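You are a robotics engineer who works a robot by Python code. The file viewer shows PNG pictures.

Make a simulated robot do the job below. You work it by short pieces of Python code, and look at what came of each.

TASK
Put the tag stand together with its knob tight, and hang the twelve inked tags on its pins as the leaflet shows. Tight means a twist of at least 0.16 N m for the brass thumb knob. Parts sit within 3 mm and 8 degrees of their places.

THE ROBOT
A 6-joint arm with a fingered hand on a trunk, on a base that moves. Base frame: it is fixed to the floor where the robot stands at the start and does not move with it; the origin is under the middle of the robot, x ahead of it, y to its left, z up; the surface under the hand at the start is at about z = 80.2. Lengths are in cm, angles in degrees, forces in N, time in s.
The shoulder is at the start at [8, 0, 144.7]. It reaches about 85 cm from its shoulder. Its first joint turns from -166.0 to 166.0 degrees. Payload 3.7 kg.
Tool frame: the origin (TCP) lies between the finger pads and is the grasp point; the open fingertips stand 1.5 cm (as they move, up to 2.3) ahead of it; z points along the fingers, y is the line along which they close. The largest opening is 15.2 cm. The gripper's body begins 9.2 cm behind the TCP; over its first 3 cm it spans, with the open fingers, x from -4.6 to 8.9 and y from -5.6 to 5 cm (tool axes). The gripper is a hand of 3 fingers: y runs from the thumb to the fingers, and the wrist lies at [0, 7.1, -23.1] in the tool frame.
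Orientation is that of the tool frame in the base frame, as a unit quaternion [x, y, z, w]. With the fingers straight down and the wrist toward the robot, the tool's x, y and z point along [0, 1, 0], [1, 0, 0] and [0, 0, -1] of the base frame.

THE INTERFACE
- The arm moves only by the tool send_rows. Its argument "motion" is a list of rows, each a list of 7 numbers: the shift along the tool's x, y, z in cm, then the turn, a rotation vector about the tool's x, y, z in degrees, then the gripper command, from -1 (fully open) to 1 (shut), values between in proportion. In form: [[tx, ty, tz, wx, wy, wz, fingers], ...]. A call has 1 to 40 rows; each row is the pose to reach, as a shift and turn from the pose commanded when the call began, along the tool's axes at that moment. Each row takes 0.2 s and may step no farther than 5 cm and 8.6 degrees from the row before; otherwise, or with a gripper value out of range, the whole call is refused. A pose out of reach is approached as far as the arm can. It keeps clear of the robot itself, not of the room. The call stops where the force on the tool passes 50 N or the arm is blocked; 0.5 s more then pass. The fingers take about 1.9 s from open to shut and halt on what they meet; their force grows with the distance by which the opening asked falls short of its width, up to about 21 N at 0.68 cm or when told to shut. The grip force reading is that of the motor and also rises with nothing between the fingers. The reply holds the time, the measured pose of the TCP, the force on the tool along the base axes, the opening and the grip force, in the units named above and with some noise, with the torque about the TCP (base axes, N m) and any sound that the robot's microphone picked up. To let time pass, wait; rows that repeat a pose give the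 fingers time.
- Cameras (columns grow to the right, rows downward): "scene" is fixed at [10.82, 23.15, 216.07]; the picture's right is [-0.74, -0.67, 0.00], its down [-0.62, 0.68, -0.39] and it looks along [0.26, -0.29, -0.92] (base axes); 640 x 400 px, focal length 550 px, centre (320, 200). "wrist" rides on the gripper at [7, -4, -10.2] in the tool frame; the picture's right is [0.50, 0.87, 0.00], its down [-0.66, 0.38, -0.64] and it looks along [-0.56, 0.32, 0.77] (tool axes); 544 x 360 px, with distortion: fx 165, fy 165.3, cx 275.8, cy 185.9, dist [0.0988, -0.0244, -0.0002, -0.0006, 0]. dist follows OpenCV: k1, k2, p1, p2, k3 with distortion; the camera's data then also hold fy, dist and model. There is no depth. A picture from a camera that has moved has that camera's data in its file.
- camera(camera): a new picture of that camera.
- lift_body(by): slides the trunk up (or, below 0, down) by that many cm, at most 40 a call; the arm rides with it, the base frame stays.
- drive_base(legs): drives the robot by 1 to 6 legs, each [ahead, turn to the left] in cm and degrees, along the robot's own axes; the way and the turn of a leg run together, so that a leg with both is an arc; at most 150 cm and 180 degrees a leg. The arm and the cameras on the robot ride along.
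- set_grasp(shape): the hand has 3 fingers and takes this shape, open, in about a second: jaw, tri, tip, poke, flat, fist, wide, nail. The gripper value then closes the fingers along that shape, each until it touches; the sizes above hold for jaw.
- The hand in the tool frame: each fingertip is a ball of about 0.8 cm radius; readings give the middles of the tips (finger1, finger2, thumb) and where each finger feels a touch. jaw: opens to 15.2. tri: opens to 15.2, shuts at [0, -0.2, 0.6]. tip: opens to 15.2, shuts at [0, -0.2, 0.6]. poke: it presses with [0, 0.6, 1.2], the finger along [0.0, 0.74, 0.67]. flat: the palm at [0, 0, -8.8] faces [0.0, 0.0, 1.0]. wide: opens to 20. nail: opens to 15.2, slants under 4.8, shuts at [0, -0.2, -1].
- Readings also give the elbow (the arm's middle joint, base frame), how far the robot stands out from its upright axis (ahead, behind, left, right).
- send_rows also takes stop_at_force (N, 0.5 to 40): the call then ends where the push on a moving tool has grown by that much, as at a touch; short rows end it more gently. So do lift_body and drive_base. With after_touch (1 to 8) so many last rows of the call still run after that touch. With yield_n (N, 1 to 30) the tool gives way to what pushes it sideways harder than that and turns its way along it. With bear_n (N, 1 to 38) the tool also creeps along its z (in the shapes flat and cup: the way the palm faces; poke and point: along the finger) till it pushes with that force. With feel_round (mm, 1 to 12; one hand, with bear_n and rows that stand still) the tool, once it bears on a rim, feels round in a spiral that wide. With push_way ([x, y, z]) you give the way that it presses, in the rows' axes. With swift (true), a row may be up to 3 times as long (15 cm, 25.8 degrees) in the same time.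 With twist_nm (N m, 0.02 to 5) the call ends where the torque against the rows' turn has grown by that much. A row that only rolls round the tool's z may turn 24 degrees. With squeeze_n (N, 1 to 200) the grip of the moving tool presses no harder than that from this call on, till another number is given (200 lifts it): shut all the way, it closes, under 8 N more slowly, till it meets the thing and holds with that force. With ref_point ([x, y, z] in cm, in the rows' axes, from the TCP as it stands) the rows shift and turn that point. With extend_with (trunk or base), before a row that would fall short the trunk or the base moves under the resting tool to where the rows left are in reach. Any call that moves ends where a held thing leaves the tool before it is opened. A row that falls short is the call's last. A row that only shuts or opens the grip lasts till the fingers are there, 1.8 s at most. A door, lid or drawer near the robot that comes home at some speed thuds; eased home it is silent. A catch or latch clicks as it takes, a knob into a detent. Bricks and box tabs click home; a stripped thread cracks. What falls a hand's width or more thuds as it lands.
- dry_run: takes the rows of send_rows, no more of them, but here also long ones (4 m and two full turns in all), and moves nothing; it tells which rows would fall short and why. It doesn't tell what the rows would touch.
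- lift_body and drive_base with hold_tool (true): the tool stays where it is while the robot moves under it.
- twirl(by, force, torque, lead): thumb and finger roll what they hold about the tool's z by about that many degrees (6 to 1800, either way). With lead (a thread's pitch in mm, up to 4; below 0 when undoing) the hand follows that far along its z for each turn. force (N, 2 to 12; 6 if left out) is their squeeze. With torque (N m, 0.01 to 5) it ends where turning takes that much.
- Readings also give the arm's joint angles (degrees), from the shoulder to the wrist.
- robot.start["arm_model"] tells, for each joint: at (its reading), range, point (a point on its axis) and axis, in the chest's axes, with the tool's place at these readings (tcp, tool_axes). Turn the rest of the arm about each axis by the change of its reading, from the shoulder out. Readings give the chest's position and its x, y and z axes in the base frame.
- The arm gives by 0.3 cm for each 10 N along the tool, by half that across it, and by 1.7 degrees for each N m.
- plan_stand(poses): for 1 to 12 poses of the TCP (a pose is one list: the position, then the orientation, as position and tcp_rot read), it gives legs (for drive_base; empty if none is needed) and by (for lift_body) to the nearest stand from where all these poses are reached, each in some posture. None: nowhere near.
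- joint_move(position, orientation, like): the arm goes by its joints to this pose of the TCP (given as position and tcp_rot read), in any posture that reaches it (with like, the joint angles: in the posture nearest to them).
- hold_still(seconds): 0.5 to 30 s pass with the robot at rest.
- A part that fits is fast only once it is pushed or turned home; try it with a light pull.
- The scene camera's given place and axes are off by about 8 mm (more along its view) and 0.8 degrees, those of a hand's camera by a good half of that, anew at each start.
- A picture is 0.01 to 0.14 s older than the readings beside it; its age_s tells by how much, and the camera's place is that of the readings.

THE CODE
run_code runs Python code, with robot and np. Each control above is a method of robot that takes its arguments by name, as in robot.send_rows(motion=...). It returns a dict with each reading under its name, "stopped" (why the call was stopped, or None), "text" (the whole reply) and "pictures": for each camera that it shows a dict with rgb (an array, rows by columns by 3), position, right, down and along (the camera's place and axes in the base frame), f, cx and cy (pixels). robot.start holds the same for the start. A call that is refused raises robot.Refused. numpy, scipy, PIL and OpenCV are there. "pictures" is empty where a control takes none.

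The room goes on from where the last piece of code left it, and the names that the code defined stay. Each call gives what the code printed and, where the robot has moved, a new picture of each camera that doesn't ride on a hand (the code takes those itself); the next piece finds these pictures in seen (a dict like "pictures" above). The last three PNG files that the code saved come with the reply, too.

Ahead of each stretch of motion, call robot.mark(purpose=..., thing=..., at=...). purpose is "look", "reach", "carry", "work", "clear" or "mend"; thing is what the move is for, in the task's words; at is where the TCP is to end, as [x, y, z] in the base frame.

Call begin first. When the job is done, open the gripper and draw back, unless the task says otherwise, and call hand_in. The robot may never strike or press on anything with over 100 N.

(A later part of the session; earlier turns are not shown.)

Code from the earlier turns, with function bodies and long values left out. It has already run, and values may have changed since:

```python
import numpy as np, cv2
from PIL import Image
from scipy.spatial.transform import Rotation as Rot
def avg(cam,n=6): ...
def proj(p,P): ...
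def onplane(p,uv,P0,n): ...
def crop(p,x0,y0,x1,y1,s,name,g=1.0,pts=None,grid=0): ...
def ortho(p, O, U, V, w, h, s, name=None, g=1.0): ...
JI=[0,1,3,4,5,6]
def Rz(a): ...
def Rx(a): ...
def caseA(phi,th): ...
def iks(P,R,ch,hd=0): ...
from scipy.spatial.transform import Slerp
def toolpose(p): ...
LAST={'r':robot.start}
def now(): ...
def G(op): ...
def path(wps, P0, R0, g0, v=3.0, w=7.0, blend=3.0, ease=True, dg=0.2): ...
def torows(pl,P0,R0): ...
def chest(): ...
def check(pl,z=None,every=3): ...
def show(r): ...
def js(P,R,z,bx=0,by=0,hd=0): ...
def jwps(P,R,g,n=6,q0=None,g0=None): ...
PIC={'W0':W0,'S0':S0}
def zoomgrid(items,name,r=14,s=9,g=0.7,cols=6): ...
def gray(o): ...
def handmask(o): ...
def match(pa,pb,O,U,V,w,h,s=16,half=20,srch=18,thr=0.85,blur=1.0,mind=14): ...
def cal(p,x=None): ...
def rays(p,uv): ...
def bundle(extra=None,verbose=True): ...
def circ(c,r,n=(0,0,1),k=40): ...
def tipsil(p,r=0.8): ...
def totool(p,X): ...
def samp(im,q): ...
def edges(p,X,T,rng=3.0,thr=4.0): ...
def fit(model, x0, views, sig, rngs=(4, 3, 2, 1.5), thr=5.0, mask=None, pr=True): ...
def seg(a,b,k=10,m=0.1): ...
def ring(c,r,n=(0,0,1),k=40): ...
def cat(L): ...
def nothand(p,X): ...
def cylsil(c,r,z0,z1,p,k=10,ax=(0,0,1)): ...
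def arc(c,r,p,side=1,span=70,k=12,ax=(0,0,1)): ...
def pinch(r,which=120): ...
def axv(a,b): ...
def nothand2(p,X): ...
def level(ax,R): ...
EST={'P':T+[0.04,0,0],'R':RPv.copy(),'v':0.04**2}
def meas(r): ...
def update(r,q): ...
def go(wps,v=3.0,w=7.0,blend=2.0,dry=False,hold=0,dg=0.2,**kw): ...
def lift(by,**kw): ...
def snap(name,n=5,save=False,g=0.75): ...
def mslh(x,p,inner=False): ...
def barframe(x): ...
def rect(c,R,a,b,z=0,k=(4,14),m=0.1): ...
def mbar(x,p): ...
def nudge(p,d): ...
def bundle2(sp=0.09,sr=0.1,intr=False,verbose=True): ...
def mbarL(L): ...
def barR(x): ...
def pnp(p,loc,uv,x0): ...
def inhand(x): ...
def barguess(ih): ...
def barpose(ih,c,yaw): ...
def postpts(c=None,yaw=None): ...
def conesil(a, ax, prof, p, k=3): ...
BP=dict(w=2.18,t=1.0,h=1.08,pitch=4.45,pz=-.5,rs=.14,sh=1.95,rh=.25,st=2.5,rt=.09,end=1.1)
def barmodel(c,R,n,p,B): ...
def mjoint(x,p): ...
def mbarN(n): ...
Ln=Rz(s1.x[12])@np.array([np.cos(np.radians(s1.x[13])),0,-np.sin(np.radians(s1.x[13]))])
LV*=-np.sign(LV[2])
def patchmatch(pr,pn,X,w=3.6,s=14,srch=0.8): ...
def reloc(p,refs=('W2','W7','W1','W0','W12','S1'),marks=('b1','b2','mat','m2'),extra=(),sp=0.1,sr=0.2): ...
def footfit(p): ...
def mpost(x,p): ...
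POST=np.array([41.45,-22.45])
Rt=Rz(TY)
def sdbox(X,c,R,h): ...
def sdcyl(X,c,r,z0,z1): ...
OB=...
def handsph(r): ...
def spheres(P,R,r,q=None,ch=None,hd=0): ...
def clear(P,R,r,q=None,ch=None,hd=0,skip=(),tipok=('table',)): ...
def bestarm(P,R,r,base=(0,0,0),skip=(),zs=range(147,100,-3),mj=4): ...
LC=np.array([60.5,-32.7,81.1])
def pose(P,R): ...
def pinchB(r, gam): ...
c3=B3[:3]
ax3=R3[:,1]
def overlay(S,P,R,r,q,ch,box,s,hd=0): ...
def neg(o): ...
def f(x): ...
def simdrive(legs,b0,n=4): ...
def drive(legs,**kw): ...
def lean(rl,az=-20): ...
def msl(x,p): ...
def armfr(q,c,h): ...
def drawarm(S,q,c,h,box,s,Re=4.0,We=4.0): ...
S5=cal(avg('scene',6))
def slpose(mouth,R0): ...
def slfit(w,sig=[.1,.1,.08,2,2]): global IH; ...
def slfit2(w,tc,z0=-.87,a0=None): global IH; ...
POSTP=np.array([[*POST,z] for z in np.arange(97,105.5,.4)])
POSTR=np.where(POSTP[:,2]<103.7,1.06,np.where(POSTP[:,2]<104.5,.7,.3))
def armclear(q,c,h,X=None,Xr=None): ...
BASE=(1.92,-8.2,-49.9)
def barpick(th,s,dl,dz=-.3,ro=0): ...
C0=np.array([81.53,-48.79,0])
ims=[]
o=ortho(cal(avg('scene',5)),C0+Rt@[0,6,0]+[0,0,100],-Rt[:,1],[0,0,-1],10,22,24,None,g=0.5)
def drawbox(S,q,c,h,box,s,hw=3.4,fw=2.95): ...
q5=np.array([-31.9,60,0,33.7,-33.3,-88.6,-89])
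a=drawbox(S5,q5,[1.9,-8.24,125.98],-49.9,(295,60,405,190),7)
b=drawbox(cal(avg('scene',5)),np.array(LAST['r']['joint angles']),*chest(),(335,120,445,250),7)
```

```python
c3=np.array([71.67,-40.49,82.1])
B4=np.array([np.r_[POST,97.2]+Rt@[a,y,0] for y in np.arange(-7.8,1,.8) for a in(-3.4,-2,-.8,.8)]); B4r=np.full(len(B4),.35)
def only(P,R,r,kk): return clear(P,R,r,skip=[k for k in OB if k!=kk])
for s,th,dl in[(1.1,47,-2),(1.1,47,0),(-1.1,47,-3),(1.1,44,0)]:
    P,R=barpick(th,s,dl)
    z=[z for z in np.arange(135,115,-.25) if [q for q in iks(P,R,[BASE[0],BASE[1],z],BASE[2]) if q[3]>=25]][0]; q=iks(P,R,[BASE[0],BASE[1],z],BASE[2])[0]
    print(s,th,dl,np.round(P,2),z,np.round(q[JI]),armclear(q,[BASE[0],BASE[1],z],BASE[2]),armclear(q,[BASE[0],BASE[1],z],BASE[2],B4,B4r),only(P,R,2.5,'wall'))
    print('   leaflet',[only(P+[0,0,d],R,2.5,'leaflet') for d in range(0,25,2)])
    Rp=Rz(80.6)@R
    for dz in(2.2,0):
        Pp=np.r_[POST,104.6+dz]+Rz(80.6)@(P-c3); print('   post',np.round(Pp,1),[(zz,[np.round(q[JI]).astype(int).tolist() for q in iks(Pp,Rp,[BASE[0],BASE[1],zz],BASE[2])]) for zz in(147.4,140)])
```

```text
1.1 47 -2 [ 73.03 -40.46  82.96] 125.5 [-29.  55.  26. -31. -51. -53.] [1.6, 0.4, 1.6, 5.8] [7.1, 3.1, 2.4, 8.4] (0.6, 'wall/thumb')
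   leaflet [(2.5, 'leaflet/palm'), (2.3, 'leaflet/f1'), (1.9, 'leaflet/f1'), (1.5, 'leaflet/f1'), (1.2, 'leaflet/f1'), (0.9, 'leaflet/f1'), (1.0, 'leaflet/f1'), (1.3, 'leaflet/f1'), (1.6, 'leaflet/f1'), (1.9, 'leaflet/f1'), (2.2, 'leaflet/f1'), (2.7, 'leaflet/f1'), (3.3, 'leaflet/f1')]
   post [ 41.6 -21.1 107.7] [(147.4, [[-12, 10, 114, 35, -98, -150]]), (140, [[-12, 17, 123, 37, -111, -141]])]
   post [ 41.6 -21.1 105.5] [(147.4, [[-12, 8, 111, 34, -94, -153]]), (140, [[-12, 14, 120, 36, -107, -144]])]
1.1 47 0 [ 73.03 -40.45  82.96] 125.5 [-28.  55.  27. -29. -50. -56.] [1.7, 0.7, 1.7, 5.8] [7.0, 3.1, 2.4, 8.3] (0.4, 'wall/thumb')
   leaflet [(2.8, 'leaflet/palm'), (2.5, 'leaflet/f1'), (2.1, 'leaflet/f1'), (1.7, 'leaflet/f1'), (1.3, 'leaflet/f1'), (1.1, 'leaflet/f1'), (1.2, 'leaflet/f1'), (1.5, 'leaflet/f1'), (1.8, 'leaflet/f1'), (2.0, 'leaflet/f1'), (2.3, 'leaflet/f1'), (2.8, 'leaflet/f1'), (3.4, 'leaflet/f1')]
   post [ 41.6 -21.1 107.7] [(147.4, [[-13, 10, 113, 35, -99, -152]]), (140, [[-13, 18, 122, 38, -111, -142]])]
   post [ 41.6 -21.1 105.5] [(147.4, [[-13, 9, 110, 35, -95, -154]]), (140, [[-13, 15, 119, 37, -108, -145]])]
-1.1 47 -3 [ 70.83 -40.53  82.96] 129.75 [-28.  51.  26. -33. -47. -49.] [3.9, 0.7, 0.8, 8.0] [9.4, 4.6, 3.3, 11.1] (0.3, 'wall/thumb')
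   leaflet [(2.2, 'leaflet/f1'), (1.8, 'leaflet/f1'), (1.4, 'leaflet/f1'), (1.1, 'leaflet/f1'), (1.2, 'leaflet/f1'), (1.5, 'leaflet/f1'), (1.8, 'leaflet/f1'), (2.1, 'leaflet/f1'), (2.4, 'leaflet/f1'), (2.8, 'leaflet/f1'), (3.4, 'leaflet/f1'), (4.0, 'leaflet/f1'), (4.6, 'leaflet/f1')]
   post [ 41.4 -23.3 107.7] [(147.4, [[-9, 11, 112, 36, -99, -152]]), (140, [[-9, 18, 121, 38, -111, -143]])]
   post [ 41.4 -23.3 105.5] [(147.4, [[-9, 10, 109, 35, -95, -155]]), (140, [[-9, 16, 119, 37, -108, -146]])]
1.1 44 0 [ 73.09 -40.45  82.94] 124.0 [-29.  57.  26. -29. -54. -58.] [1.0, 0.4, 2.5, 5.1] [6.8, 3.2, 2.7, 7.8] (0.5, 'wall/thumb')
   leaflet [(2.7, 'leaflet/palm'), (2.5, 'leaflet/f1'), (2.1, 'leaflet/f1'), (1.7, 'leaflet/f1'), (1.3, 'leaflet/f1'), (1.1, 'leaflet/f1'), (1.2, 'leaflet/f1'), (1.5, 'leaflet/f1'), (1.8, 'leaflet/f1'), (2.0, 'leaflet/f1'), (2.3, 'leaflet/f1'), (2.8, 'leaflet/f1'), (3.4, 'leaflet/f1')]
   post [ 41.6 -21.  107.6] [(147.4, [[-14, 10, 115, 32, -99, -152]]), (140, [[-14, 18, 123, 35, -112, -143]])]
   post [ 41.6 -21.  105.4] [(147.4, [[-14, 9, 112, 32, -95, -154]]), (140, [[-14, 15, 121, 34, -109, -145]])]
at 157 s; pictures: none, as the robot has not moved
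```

```python
PB,RB=barpick(47,1.1,-1); ZB=125.5
H=PB+[0,.35,147.35-ZB]
P0,R0=EST['P'].copy(),EST['R'].copy()
Rm=Slerp([0,1],Rot.from_matrix([R0,RB]))
wps=[(None,None,G(3.6)),(P0+[0,0,5.2],None,None),([56,-31,108],Rm(.55).as_matrix(),None),(H+[-6,1.2,1.2],RB,None),(H,RB,G(3.5))]
pl=go(wps,v=[3,2,3,3,1.8],dry=True)
c,h=chest()
for p_,R_,g_ in pl:
    q=iks(p_,R_,c,h); print(np.round(p_,1),clear(p_,R_,(1-g_)*3.8+.8,skip=('post',)),only(p_,R_,(1-g_)*3.8+.8,'post'),armclear(q[0],c,h) if q else None)
```

```text
0 [ 41.6 -22.5 102.7] [[-40, 6, 120, -17, -94, -151]] elbow [ 15.  -4. 114.]
3 [ 41.6 -22.5 105.5] [[-40, 9, 123, -17, -99, -153]] elbow [ 16.  -3. 114.]
6 [ 45.4 -24.8 107.9] [[-36, 14, 120, -17, -100, -144]] elbow [ 20.  -1. 115.]
9 [ 51.8 -28.5 108. ] [[-31, 20, 109, -17, -93, -126]] elbow [ 23.  -1. 116.]
12 [ 58.  -32.5 107.6] [[-29, 25, 96, -19, -85, -104]] elbow [ 25.   0. 118.]
15 [ 64.  -36.7 106.6] [[-28, 31, 79, -22, -75, -80]] elbow [ 28.   1. 120.]
18 [ 69.6 -39.4 105.5] [[-28, 42, 55, -25, -64, -64]] elbow [ 32.   4. 124.]
21 [ 73.  -40.1 104.8] [[-29, 54, 28, -30, -52, -55], [-29, 54, 28, 150, 52, 125]] elbow [ 36.   6. 130.]
22 every row is in reach
fingertips at the last pose, as now bent (base frame): [[73.0, -38.5, 103.9], [74.8, -40.0, 105.8], [73.1, -41.4, 103.9]]
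[ 41.6 -22.5 102.7] (3.7, 'bar4/thumb') (-0.5, 'post/f1') [24.8, 18.7, 15.8, 25.5]
[ 41.6 -22.5 102.8] (3.8, 'bar4/thumb') (0.0, 'post/f1') [24.7, 18.7, 15.8, 25.5]
[ 41.6 -22.5 103.7] (4.7, 'bar4/thumb') (0.5, 'post/f1') [24.3, 18.5, 16.3, 25.1]
[ 41.6 -22.5 105.5] (6.5, 'bar4/thumb') (0.9, 'post/f1') [23.5, 18.1, 16.9, 24.4]
[ 42.  -22.7 107.1] (8.2, 'bar4/f1') (1.0, 'post/f1') [22.5, 17.6, 17.1, 23.5]
[ 43.3 -23.5 107.9] (8.8, 'wall/cam') (1.1, 'post/f1') [21.7, 17.0, 16.7, 22.8]
[ 45.4 -24.8 107.9] (7.7, 'wall/cam') (1.8, 'post/f1') [20.8, 16.3, 16.0, 22.2]
[ 47.5 -26.  108. ] (6.7, 'wall/cam') (3.4, 'post/f1') [20.0, 15.5, 15.2, 21.6]
[ 49.7 -27.3 108. ] (6.0, 'wall/cam') (4.9, 'post/f1') [19.3, 14.8, 14.5, 21.1]
[ 51.8 -28.5 108. ] (5.4, 'wall/cam') (6.6, 'post/f1') [18.6, 14.1, 13.9, 20.6]
[ 53.9 -29.8 108. ] (4.9, 'wall/cam') (8.1, 'post/f1') [17.9, 13.5, 13.4, 20.3]
[ 56.  -31.1 107.9] (4.6, 'wall/cam') (9.7, 'post/f1') [17.3, 13.0, 12.9, 20.0]
[ 58.  -32.5 107.6] (4.3, 'wall/cam') (11.5, 'post/f1') [16.9, 12.5, 12.5, 19.8]
[ 60.  -33.9 107.3] (4.1, 'wall/cam') (13.5, 'post/f1') [16.4, 12.1, 12.1, 19.7]
[ 62.  -35.3 106.9] (3.3, 'wall/thumb') (15.7, 'post/f1') [16.1, 11.8, 11.8, 19.8]
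[ 64.  -36.7 106.6] (2.4, 'wall/thumb') (16.9, 'post/cam') [15.8, 11.6, 11.6, 19.9]
[ 66.  -38.1 106.2] (1.6, 'wall/thumb') (17.7, 'post/cam') [15.8, 11.6, 11.6, 20.0]
[ 67.9 -39.  105.8] (1.2, 'wall/thumb') (18.7, 'post/cam') [15.9, 11.9, 11.9, 19.9]
[ 69.6 -39.4 105.5] (1.0, 'wall/thumb') (20.0, 'post/cam') [16.6, 12.7, 12.6, 19.8]
[ 71.3 -39.8 105.2] (0.9, 'wall/thumb') (21.3, 'post/cam') [17.9, 14.0, 13.9, 20.2]
[ 72.6 -40.  104.9] (0.9, 'wall/thumb') (22.3, 'post/cam') [19.6, 15.7, 15.4, 21.3]
[ 73.  -40.1 104.8] (0.8, 'wall/thumb') (22.6, 'post/wrist') [20.7, 16.6, 16.3, 22.1]
at 157 s; pictures: scene
```

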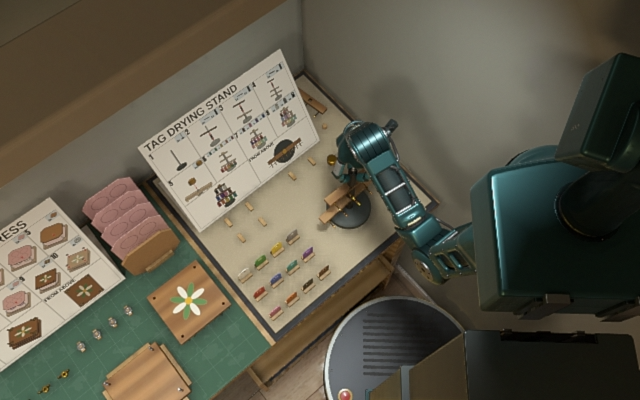

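```python
robot.mark(purpose='clear',thing='third sleeve',at=list(map(float,P0+[0,0,5.2])))
r=go([(None,None,G(3.8)),(P0+[0,0,.3],None,None),(P0+[0,0,5.2],None,None)],v=[3,.2,2],blend=1,dg=.17)
robot.mark(purpose='reach',thing='3-pin arm',at=list(map(float,PB)))
r=go([([56,-30.8,108],Rm(.55).as_matrix(),None),(H+[-6,2.0,1.2],RB,None),(H,RB,G(3.5))],v=[3,3,1.4],blend=2.5)
w=snap('W46',5,save=True)
```

```text
stopped None | P [ 41.63 -22.5  107.9 ] inn [ 0.03  0.02 -0.03] [-0.   -0.06 -0.05] F [-0.4, -0.2, 0.1] M [-0.01, 0.03, 0.0] op 3.87 gf 0.1 q [-40, 11, 126, -18, -104, -154] chest [1.91, -8.29, 147.28]
   fingertips: [[2.4, 1.35, 0.65], [-2.42, 1.32, 0.56], [0.01, -2.67, 0.76]]
stopped None | P [ 73.08 -40.04 104.83] inn [0.06 0.07 0.03] [0.21 0.09 0.28] F [-0.1, -0.4, 0.4] M [0.02, 0.04, -0.03] op 3.69 gf 0.1 q [-29, 54, 28, -29, -52, -56] chest [1.81, -8.3, 147.36]
   fingertips: [[2.31, 1.35, 0.57], [-2.31, 1.27, 0.68], [-0.06, -2.57, 0.6]]
at 164 s; pictures: scene, W46.png
```

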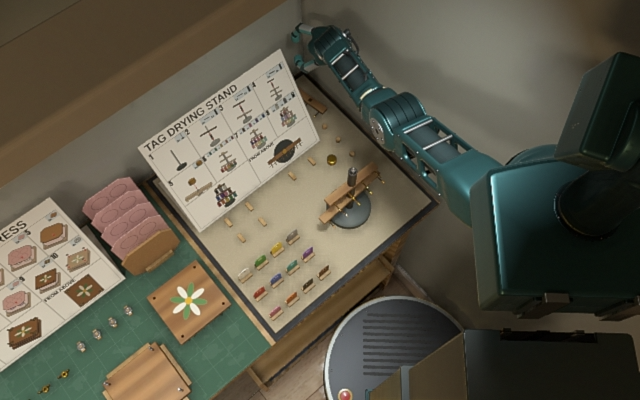

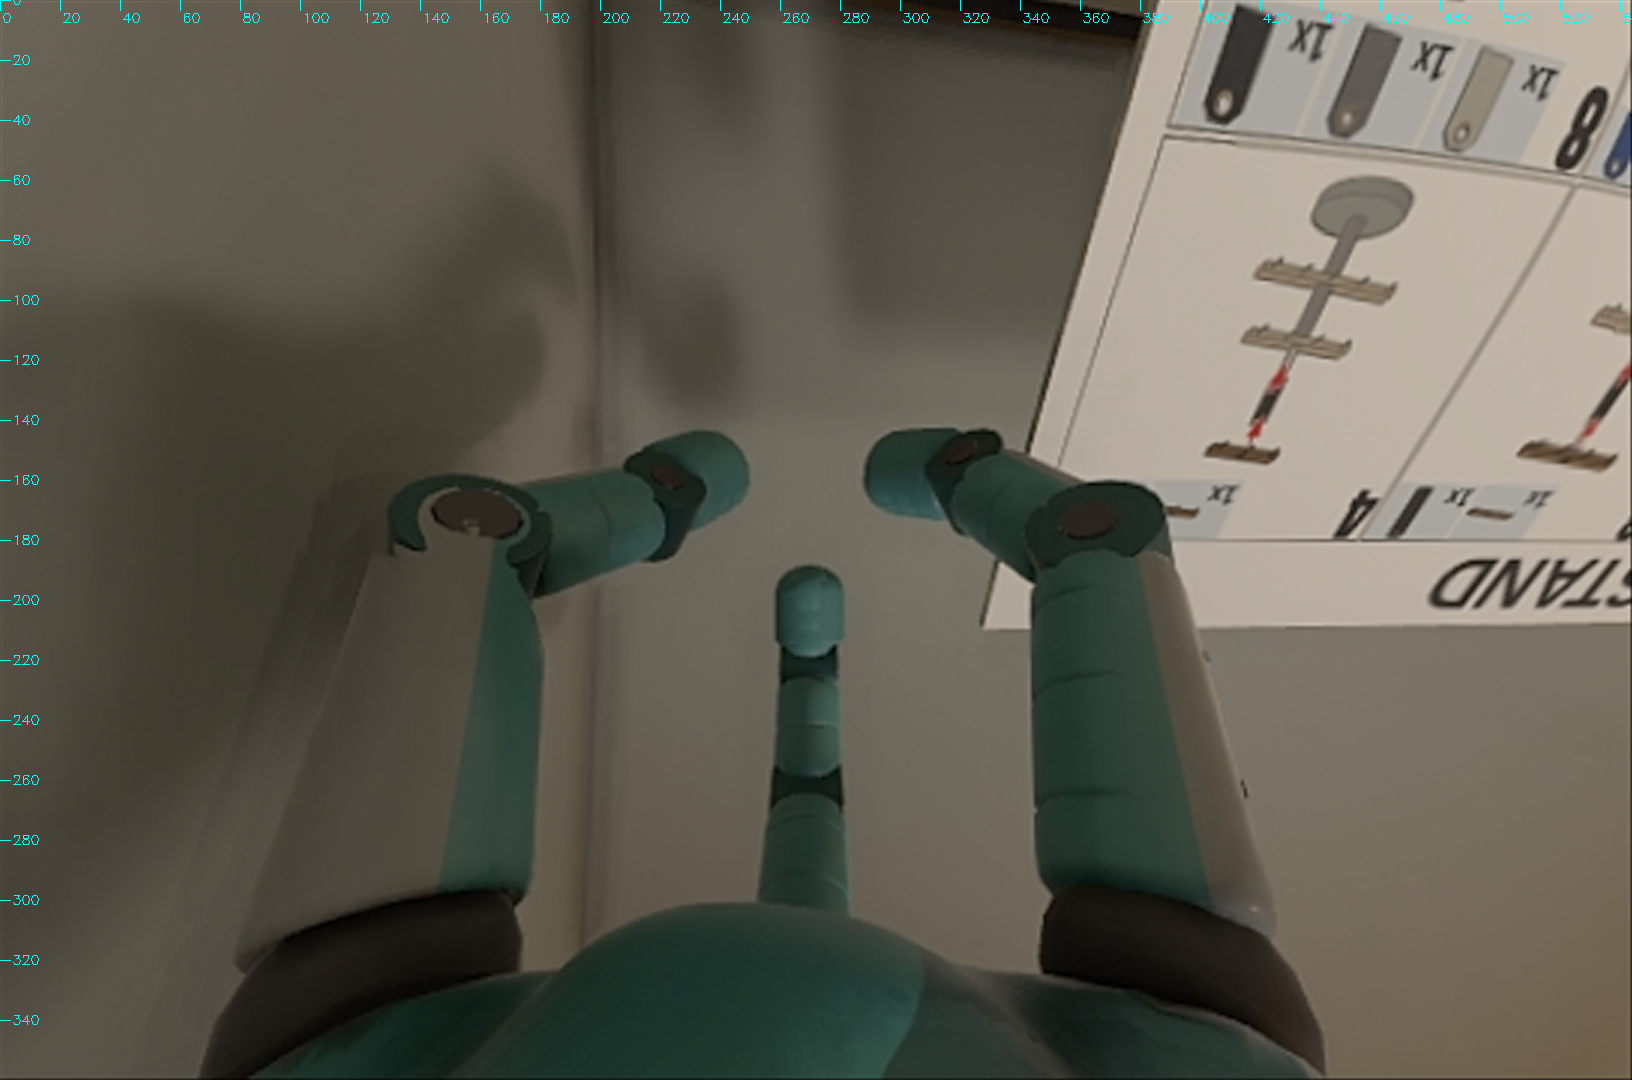

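```python
w=cal(PIC['W46'])
print('corner',[np.round(Rt.T@(onplane(w,np.array(u)/3,C0,Rt[:,0])-C0),2) for u in[(597,100),(598,400),(586,900)]])
print('leaflet edge',[np.round(onplane(w,np.array(u)/3,LC,Ln),2) for u in[(1143,5),(1040,400),(983,628)]], np.round([LC-LV*d for d in(10,20,28.4)],2))
for dy in(0,.2,.42):
    P=PB+[0,dy,0]; print(dy,only(P,EST['R'],2.65,'wall'),min(only(P+[0,0,d],EST['R'],2.65,'leaflet') for d in range(0,22)))
```

```text
corner [array([-0.  ,  0.01, 85.98]), array([ 0.  , -0.13, 98.38]), array([ -0.  ,  -0.03, 118.54])]
leaflet edge [array([ 68.94, -34.01,  95.94]), array([ 72.2 , -34.26, 101.62]), array([ 75.58, -34.58, 107.53])] [[ 65.45 -33.29  89.77]
 [ 70.4  -33.88  98.44]
 [ 74.56 -34.38 105.72]]
0 (0.4, 'wall/thumb') (0.9, 'leaflet/f1')
0.2 (0.6, 'wall/thumb') (0.8, 'leaflet/f1')
0.42 (0.8, 'wall/thumb') (0.5, 'leaflet/f1')
at 164 s; pictures: none, as the robot has not moved
```

```python
r=go([(np.r_[PB[:2]+[0,.12],EST['P'][2]],RB,None)],blend=1)
if abs(EST['P'][1]-PB[1]-.12)<.2:
    r=lift(PB[2]+3.0-EST['P'][2],stop_at_force=3)
    w=snap('W47',5,save=True)
    print(armclear(np.array(r['joint angles']),*chest()))
```

```text
stopped None | P [ 73.02 -40.33 104.82] inn [-0.01  0.   -0.03] [-0.15 -0.19 -0.13] F [-0.1, 0.2, 0.4] M [0.02, 0.01, -0.02] op 3.69 gf 0.1 q [-29, 54, 28, -30, -51, -54] chest [1.8, -8.31, 147.36]
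   fingertips: [[2.31, 1.35, 0.57], [-2.31, 1.27, 0.68], [-0.06, -2.57, 0.6]]
stopped None | P [ 73.06 -40.29  85.97] inn [0.06 0.07 0.02] [-0.1  -0.11 -0.05] F [-0.2, -0.7, 1.3] M [-0.02, 0.01, -0.01] op 3.69 gf 0.1 q [-29, 54, 27, -30, -51, -54] chest [1.85, -8.16, 128.41]
   fingertips: [[2.31, 1.35, 0.57], [-2.31, 1.27, 0.68], [-0.06, -2.57, 0.6]]
[3.5, 0.3, 2.2, 7.3]
at 177 s; pictures: scene, W47.png
```

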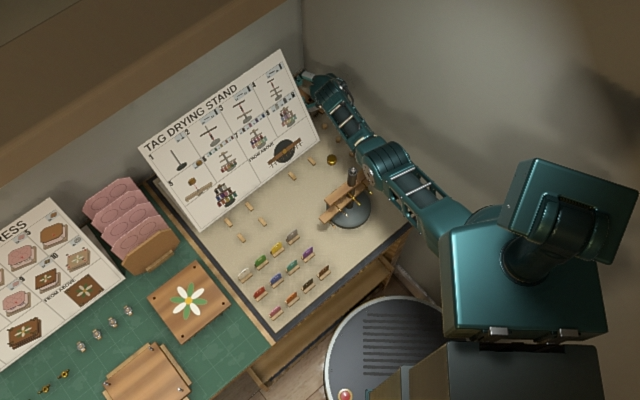

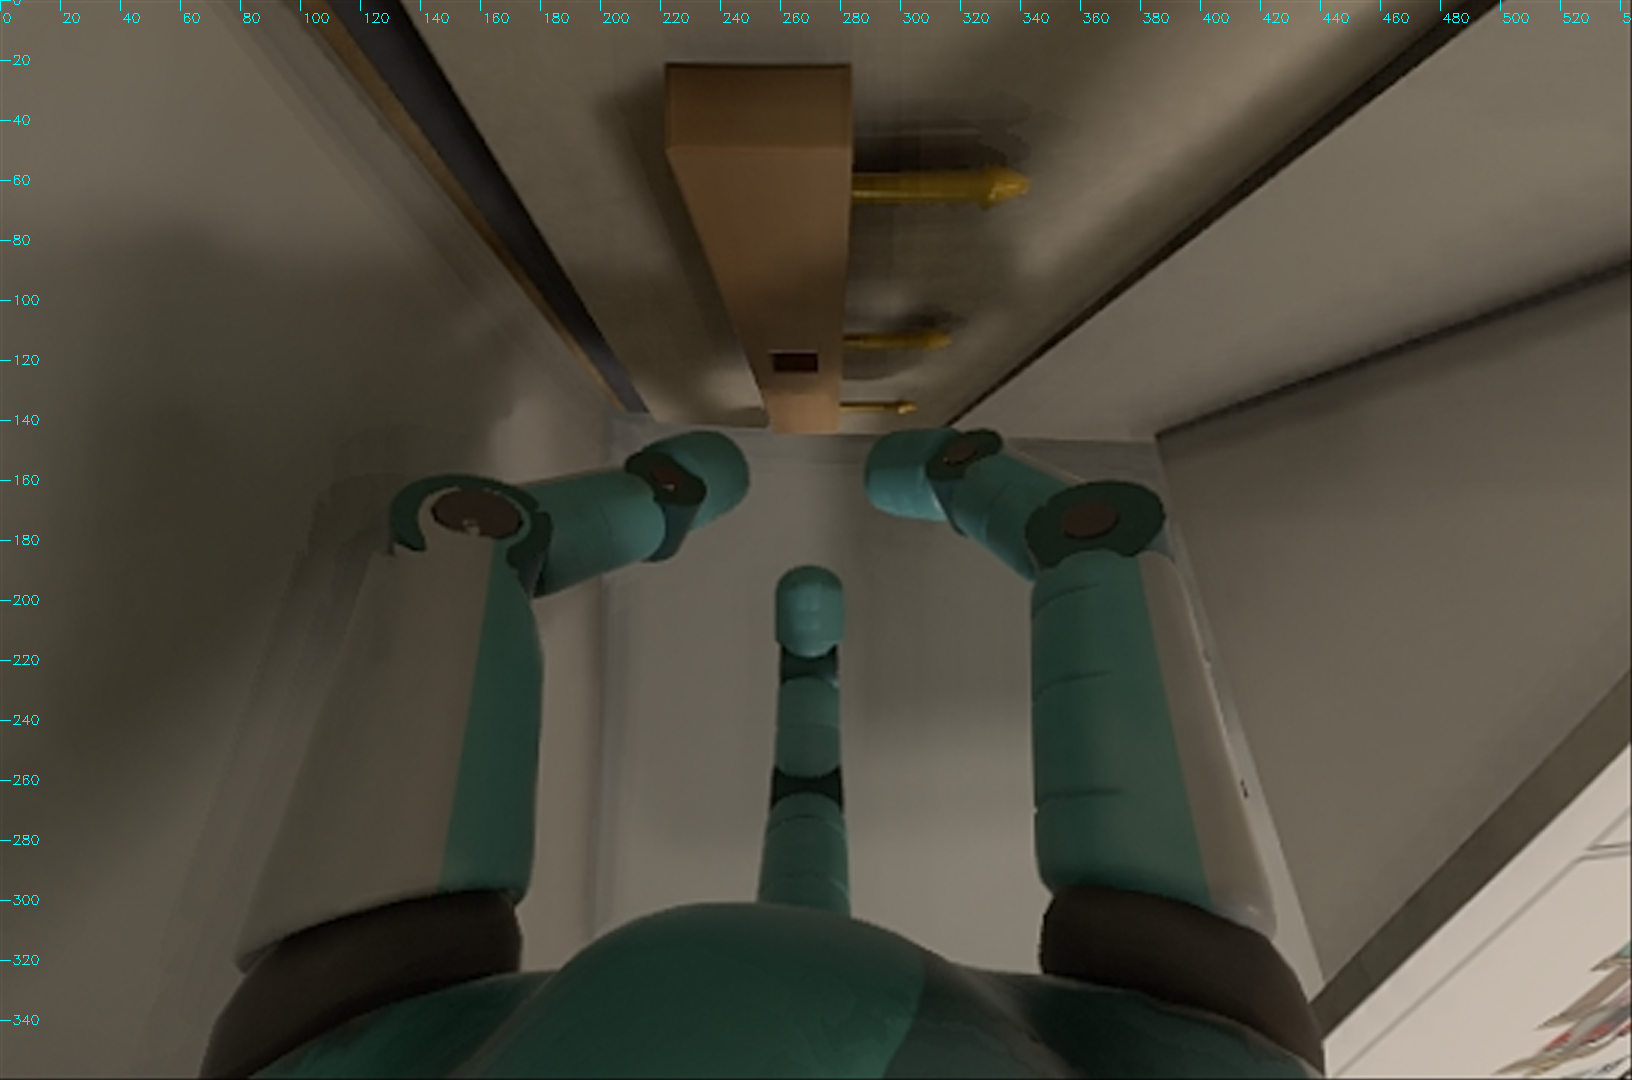

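```python
print(BP)
w=cal(PIC['W47'])
def mb3(x,p):
    c=np.array(x[:3]); R=barR(x); X,T=barmodel(c,R,3,p,BP); L=4.39+1.22
    e=np.sign((p['position']-c)@R[:,1]); f=lambda a,z:c+R@[a,e*L,z]
    return cat([(X,T),seg(f(-1.1,-1),f(1.1,-1),8),seg(f(-1.1,0),f(-1.1,-1),5),seg(f(1.1,0),f(1.1,-1),5)])
xb=fit(mb3,np.r_[c3,-88.4,0,0],[w],[.3,.3,.2,2,1,1],rngs=(8,6,4,2.5,1.5),thr=3,mask=nothand)
a=crop(w,200,0,360,160,5,None,g=0.55,pts=mb3(xb,w)[0])
S6=cal(avg('scene',6)); b=crop(S6,310,135,410,235,8,None,g=0.6)
Image.fromarray(np.hstack([a,b])).save('a.png')
T=w['tips']@EST['R'].T+EST['P']; print(np.round((T-xb[:3])@barR(xb),2))
```

```text
{'w': np.float64(2.183223590336805), 't': 1.0, 'h': np.float64(1.095225966022472), 'pitch': np.float64(4.38605127466126), 'pz': np.float64(-0.4714015849855373), 'rs': np.float64(0.1605112456110042), 'sh': 1.95, 'rh': np.float64(0.25659072093401375), 'st': np.float64(2.503097584400514), 'rt': np.float64(0.06973300539898689), 'end': np.float64(1.2188993043000156)}
fit [ 71.603 -40.529  82.092 -88.402  -0.027  -1.184] n [160] med 0.21 inl 0.77
[[-2.48  1.02  2.57]
 [-0.    3.75  5.35]
 [ 2.1   1.03  2.53]]
at 177 s; pictures: a.png
```

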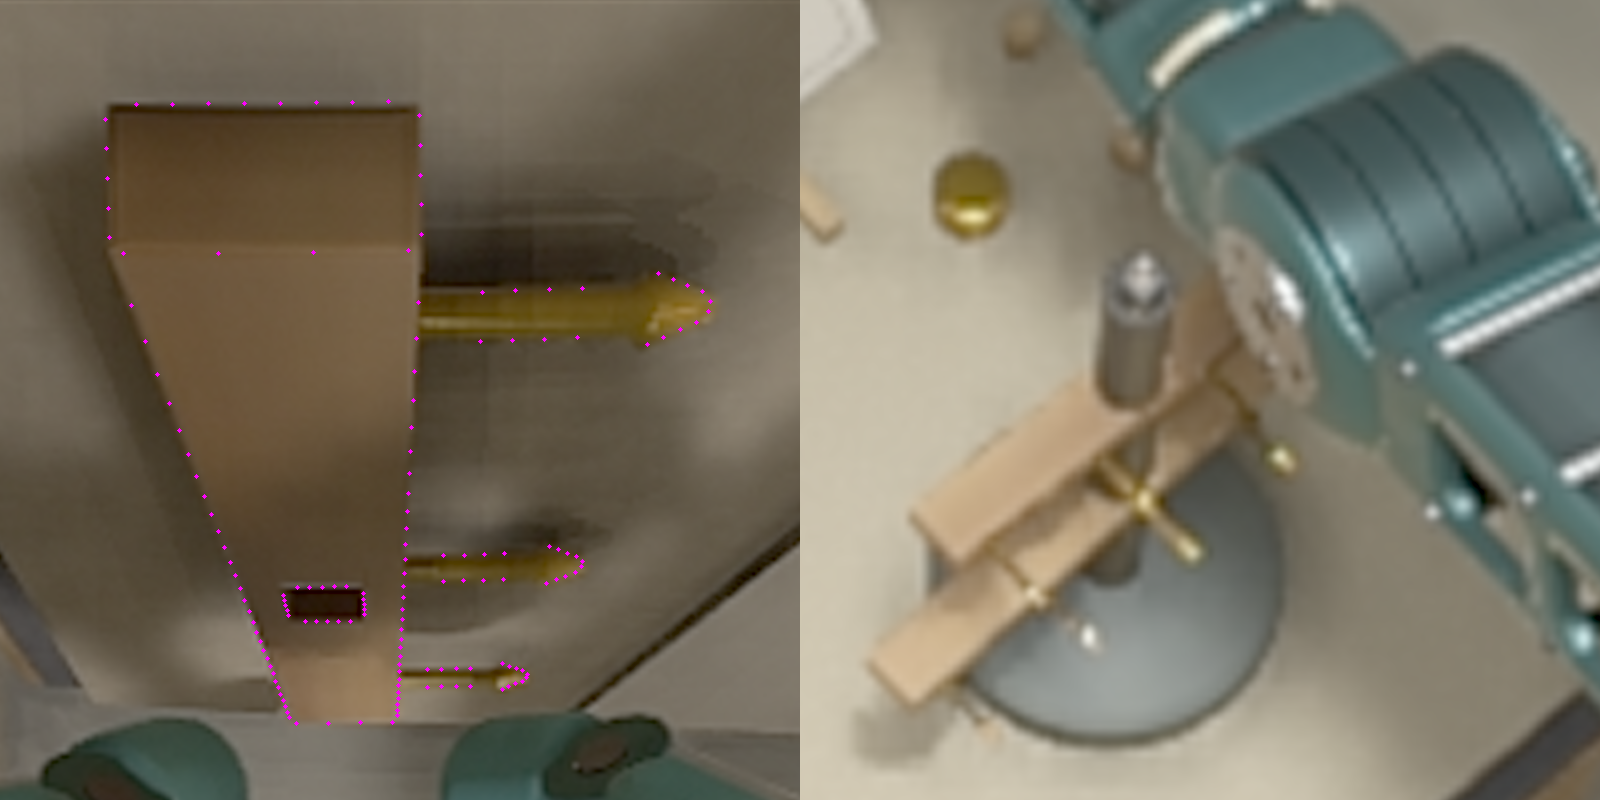

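```python
z0=EST['P'][2]
r=lift(-2.85,stop_at_force=3); print(z0-EST['P'][2])
w=snap('W48',5)
xb2=fit(mb3,xb,[w],[.2,.2,.2,2,1,1],rngs=(5,4,2.5,1.5),thr=3,mask=nothand)
T=w['tips']@EST['R'].T+EST['P']; print(np.round((T-xb2[:3])@barR(xb2),2))
a=crop(w,190,60,350,220,5,None,g=0.55,pts=mb3(xb2,w)[0])
S6=cal(avg('scene',6)); b=crop(S6,310,135,410,235,8,None,g=0.6)
Image.fromarray(np.hstack([a,b])).save('a.png')
```

```text
stopped the force on the tool changed by as much as was asked; the commanded pose is now the measured one | P [ 73.2  -40.24  83.52] inn [0.13 0.05 0.4 ] [ 0.1  -0.11 -0.01] F [0.1, 0.7, 0.7] M [0.04, -0.01, 0.01] op 3.69 gf 0.1 q [-29, 55, 27, -30, -51, -54] chest [1.84, -8.21, 126.0]
   fingertips: [[2.24, 1.3, 0.62], [-2.31, 1.27, 0.68], [-0.06, -2.57, 0.6]] | touch: [[3.52, 1.15, 0.33], -, -] | stopped: the force on the tool changed by as much as was asked; the commanded pose is now the measured one
2.448627530122721
fit [ 71.59  -40.399  82.301 -88.44   -0.081  -4.287] n [126] med 0.24 inl 0.67
[[-2.37  1.23  0.03]
 [ 0.18  3.89  2.7 ]
 [ 2.12  1.18 -0.25]]
at 179 s; pictures: scene, a.png
```

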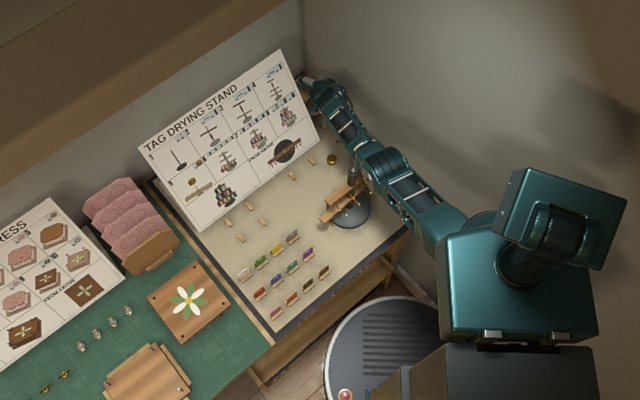

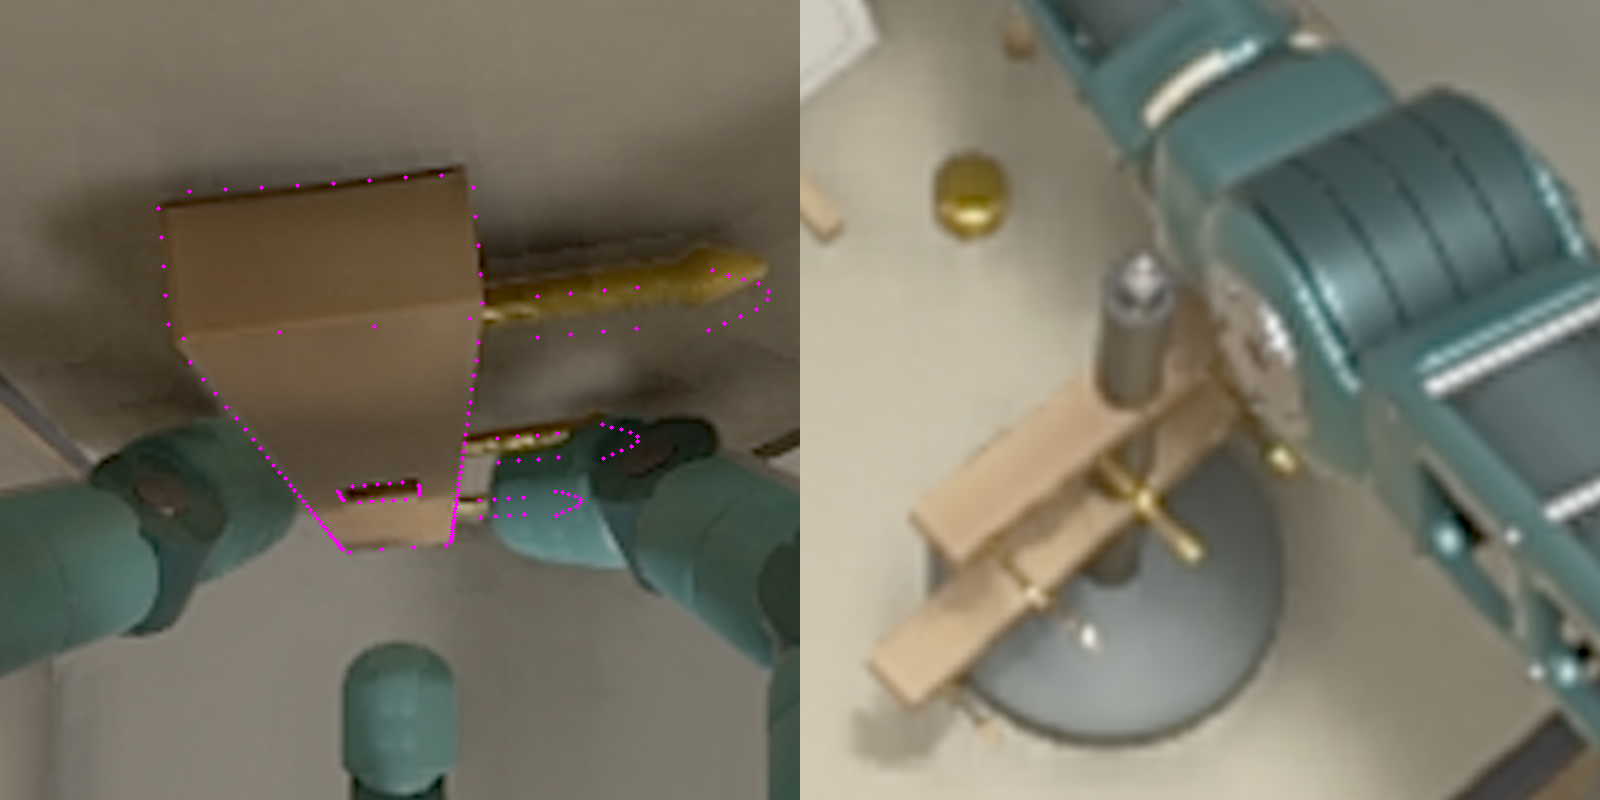

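```python
P,R=barpick(47,-1.25,-2.5)
robot.mark(purpose='mend',thing='3-pin arm',at=list(map(float,P)))
r=lift(4.8)
w=snap('W49',5)
xb=fit(mb3,np.r_[71.6,-40.5,82.09,-88.4,0,0],[w],[.3,.3,.05,2,.3,.3],rngs=(8,6,4,2.5,1.5),thr=3,mask=nothand)
crop(w,200,0,360,160,5,'a.png',g=0.55,pts=mb3(xb,w)[0])
c3=xb[:3].copy(); ax3=barR(xb)[:,1]
c,h=chest()
for dl in(-1,-2.5,-4):
  for th in (47,45):
    P,R=barpick(th,-1.25,dl); P=P+[0,.12,.3]; q=iks(P+[0,0,.9],R,c,h)
    print(dl,th,np.round(P,2),[np.round(x[JI]) for x in q][:1],armclear(q[0],c-[0,0,.9],h) if q else '',armclear(q[0],c-[0,0,.9],h,B4,B4r) if q else '',only(P,R,2.65,'wall'),only(P,R,2.65,'pegs'),only(P,R,2.65,'table'))
```

```text
stopped None | P [ 73.2  -40.24  88.34] inn [ 0.01 -0.01  0.02] [-0.04  0.   -0.  ] F [-0.2, 0.5, 0.0] M [-0.02, -0.01, 0.01] op 3.69 gf 0.0 q [-29, 54, 28, -30, -51, -54] chest [1.85, -8.3, 130.57]
   fingertips: [[2.29, 1.27, 0.61], [-2.31, 1.27, 0.68], [-0.06, -2.57, 0.6]]
fit [ 71.62  -40.513  82.212 -88.363   0.121  -0.313] n [126] med 0.16 inl 0.8
-1 47 [ 70.63 -40.43  83.37] [array([-28.,  48.,  32., -30., -49., -55.])] [3.9, 1.1, 0.6, 8.0] [8.4, 3.9, 2.7, 10.6] (0.1, 'wall/thumb') (1.4, 'pegs/f1') (1.6, 'table/thumb')
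-1 45 [ 70.67 -40.42  83.36] [array([-28.,  51.,  27., -31., -49., -54.])] [4.0, 1.0, 1.2, 8.0] [9.5, 5.0, 3.8, 11.2] (0.2, 'wall/thumb') (1.6, 'pegs/f1') (1.6, 'table/thumb')
-2.5 47 [ 70.63 -40.43  83.37] [array([-28.,  49.,  31., -31., -50., -53.])] [3.9, 0.9, 0.3, 8.0] [8.5, 3.9, 2.7, 10.6] (0.3, 'wall/thumb') (1.6, 'pegs/f1') (1.6, 'table/thumb')
-2.5 45 [ 70.67 -40.43  83.36] [array([-28.,  51.,  27., -32., -50., -52.])] [3.9, 0.7, 1.1, 8.0] [9.6, 5.0, 3.9, 11.2] (0.3, 'wall/thumb') (1.7, 'pegs/f1') (1.6, 'table/thumb')
-4 47 [ 70.63 -40.44  83.37] [array([-29.,  49.,  31., -32., -51., -50.])] [3.9, 0.6, 0.1, 8.0] [8.5, 3.9, 2.8, 10.7] (0.4, 'wall/thumb') (1.7, 'pegs/f1') (1.6, 'table/thumb')
-4 45 [ 70.67 -40.44  83.36] [array([-29.,  52.,  26., -33., -51., -50.])] [3.9, 0.4, 1.0, 8.0] [9.7, 5.1, 4.0, 11.3] (0.4, 'wall/thumb') (1.8, 'pegs/f1') (1.6, 'table/thumb')
at 181 s; pictures: scene, a.png
```

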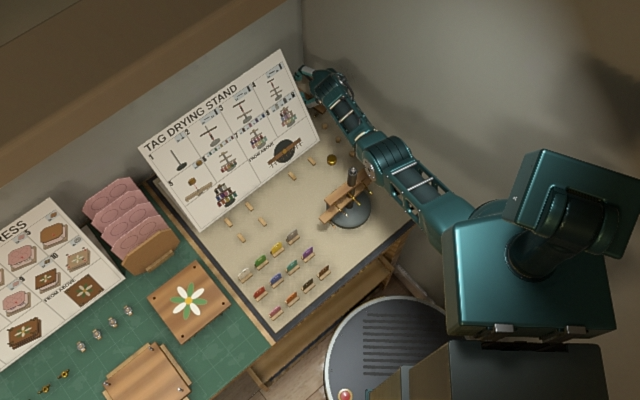

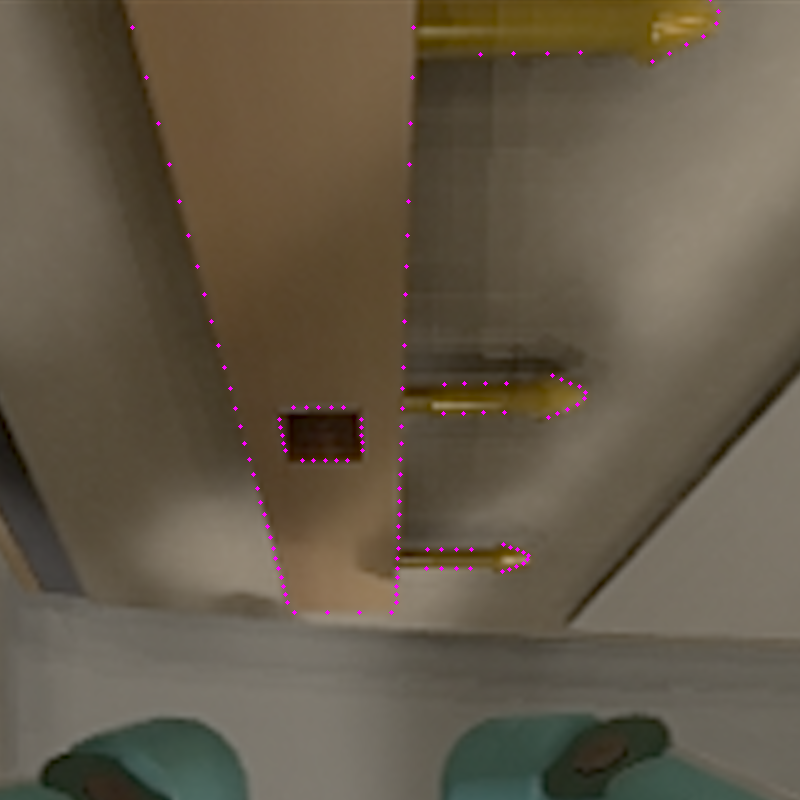

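```python
c3[2]=82.15
P,R=barpick(45,-1.1,-2.5); PB,RB=P+[0,.08,.22],R
q=iks(PB+[0,0,.9],RB,*chest()); print(np.round(q[0][JI]))
r=go([(PB+[.3,.1,3.2],RB,G(3.3)),(PB+[0,0,.9],RB,G(3.3))],v=[1.3,1.0],blend=1.5)
w=snap('W50',5)
xb=fit(mb3,np.r_[c3,-88.4,0,0],[w],[.3,.3,.2,2,.5,.5],rngs=(8,6,4,2.5,1.5),thr=3,mask=nothand)
T=w['tips']@EST['R'].T+EST['P']; print(np.round((T-xb[:3])@barR(xb),2))
print(armclear(np.array(r['joint angles']),*chest()),only(EST['P'],EST['R'],2.45,'wall'))
a=crop(w,190,40,350,200,5,None,g=0.55,pts=mb3(xb,w)[0])
S6=cal(avg('scene',6)); b=crop(S6,310,135,410,235,8,None,g=0.6)
Image.fromarray(np.hstack([a,b])).save('a.png')
```

```text
[-28.  53.  23. -33. -48. -50.]
stopped None | P [ 70.86 -40.39  84.1 ] inn [ 0.08  0.15 -0.03] [-0.23 -0.38 -0.09] F [0.3, 3.2, 0.6] M [-0.07, 0.07, -0.14] op 3.22 gf 0.0 q [-28, 53, 23, -34, -48, -50] chest [1.83, -8.01, 130.68]
   fingertips: [[2.13, 1.25, 0.55], [-2.25, 1.26, 0.58], [0.03, -2.41, 0.58]] | touch: [-, -, [-0.43, -6.36, -4.25]]
fit [ 71.556 -40.581  82.06  -88.397  -0.337  -0.863] n [127] med 0.19 inl 0.82
[[-2.36 -1.07  0.81]
 [-0.03  1.52  3.47]
 [ 1.85 -1.24  0.73]]
[4.9, 0.5, 1.5, 8.6] (0.4, 'wall/thumb')
at 182 s; pictures: scene, a.png
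```

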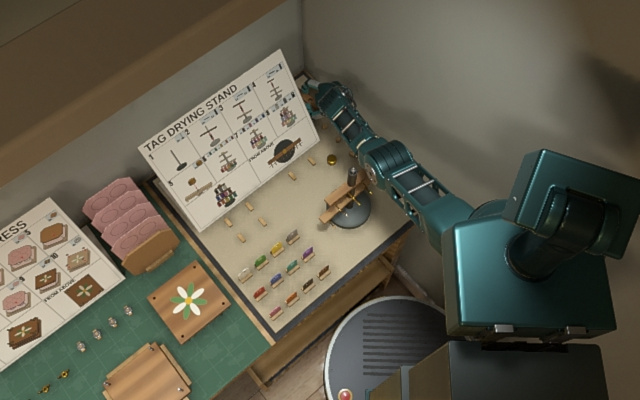

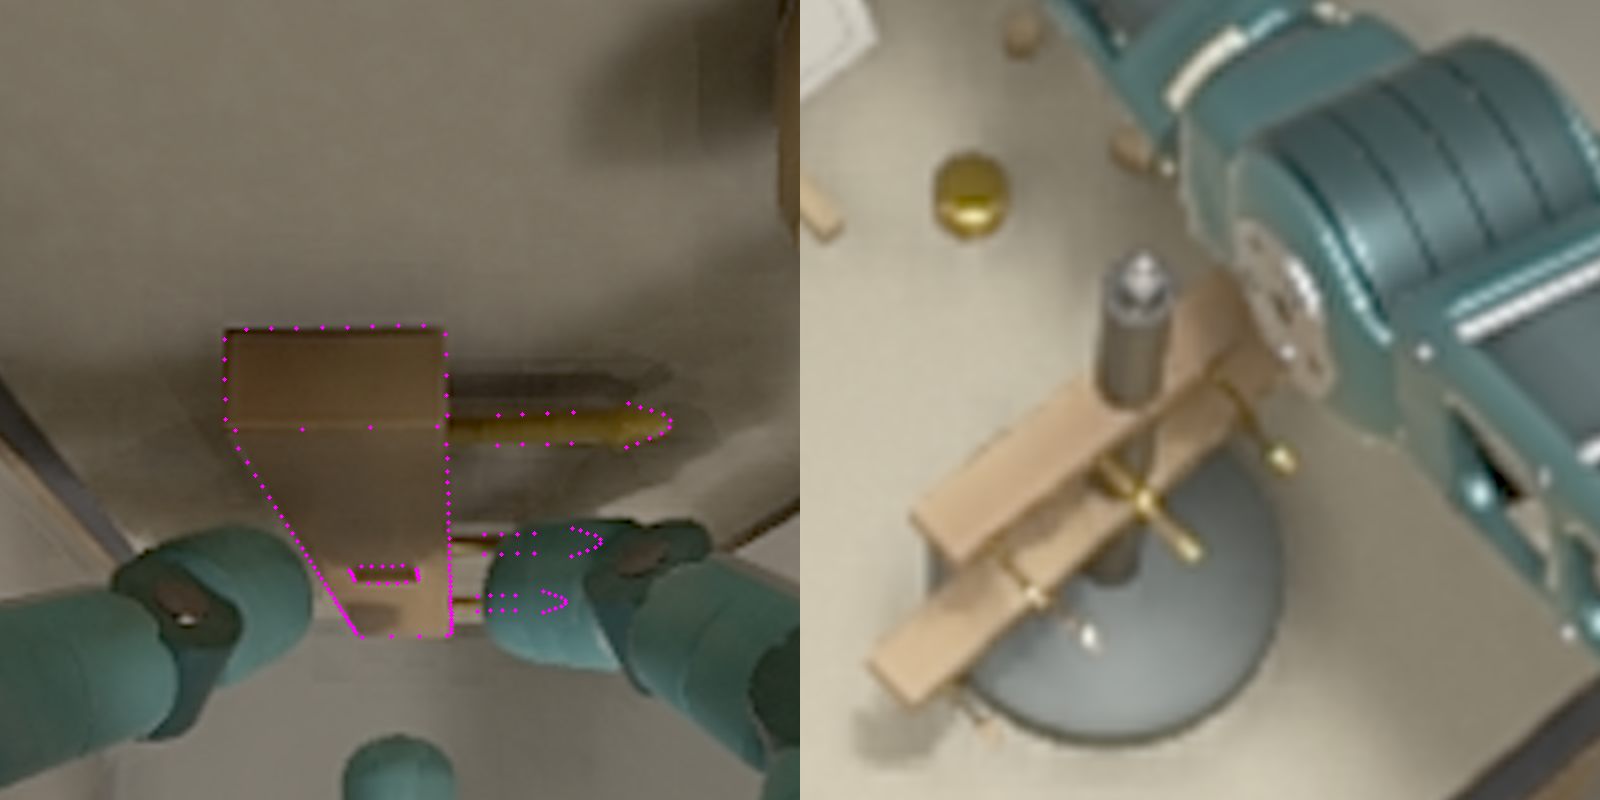

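```python
Rn=Rz(-1.5)@EST['R']; Pn=EST['P']+[-.1,.32,0]
c,h=chest(); q=iks(Pn,Rn,[1.85,-8.25,c[2]],h); print(np.round(q[0][JI]),armclear(q[0],[1.85,-8.25,c[2]-.9],h))
r=go([(Pn,Rn,G(3.8))],blend=1,hold=1)
w=snap('W51',5)
xb=fit(mb3,np.r_[c3,-88.4,0,0],[w],[.3,.3,.2,2,.5,.5],rngs=(8,6,4,2.5,1.5),thr=3,mask=nothand)
T=w['tips']@EST['R'].T+EST['P']; print(np.round((T-xb[:3])@barR(xb),2))
print(armclear(np.array(r['joint angles']),*chest()),only(EST['P'],EST['R'],2.7,'wall'))
a=crop(w,190,40,350,200,5,None,g=0.55,pts=mb3(xb,w)[0])
S6=cal(avg('scene',6)); b=crop(S6,310,135,410,235,8,None,g=0.6)
Image.fromarray(np.hstack([a,b])).save('a.png')
```

```text
[-29.  52.  25. -34. -50. -48.] [4.0, 0.2, 0.9, 8.1]
stopped None | P [ 70.75 -40.03  84.06] inn [-0.04  0.1  -0.1 ] [ 0.09  0.09 -0.13] F [1.2, 2.7, -0.5] M [-0.02, -0.04, -0.11] op 4.06 gf 0.0 q [-29, 52, 24, -34, -50, -48] chest [1.87, -8.01, 130.68]
   fingertips: [[2.33, 1.33, 0.56], [-2.36, 1.35, 0.69], [0.02, -2.9, 0.6]] | touch: [-, -, [-0.38, -6.78, -4.53]]
fit [ 71.609 -40.504  82.105 -88.334  -0.052  -0.794] n [130] med 0.19 inl 0.88
[[-2.84 -1.24  0.64]
 [-0.27  1.55  3.41]
 [ 1.96 -1.63  0.47]]
[4.7, 0.0, 1.0, 8.6] (0.8, 'wall/thumb')
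at 183 s; pictures: scene, a.png
```

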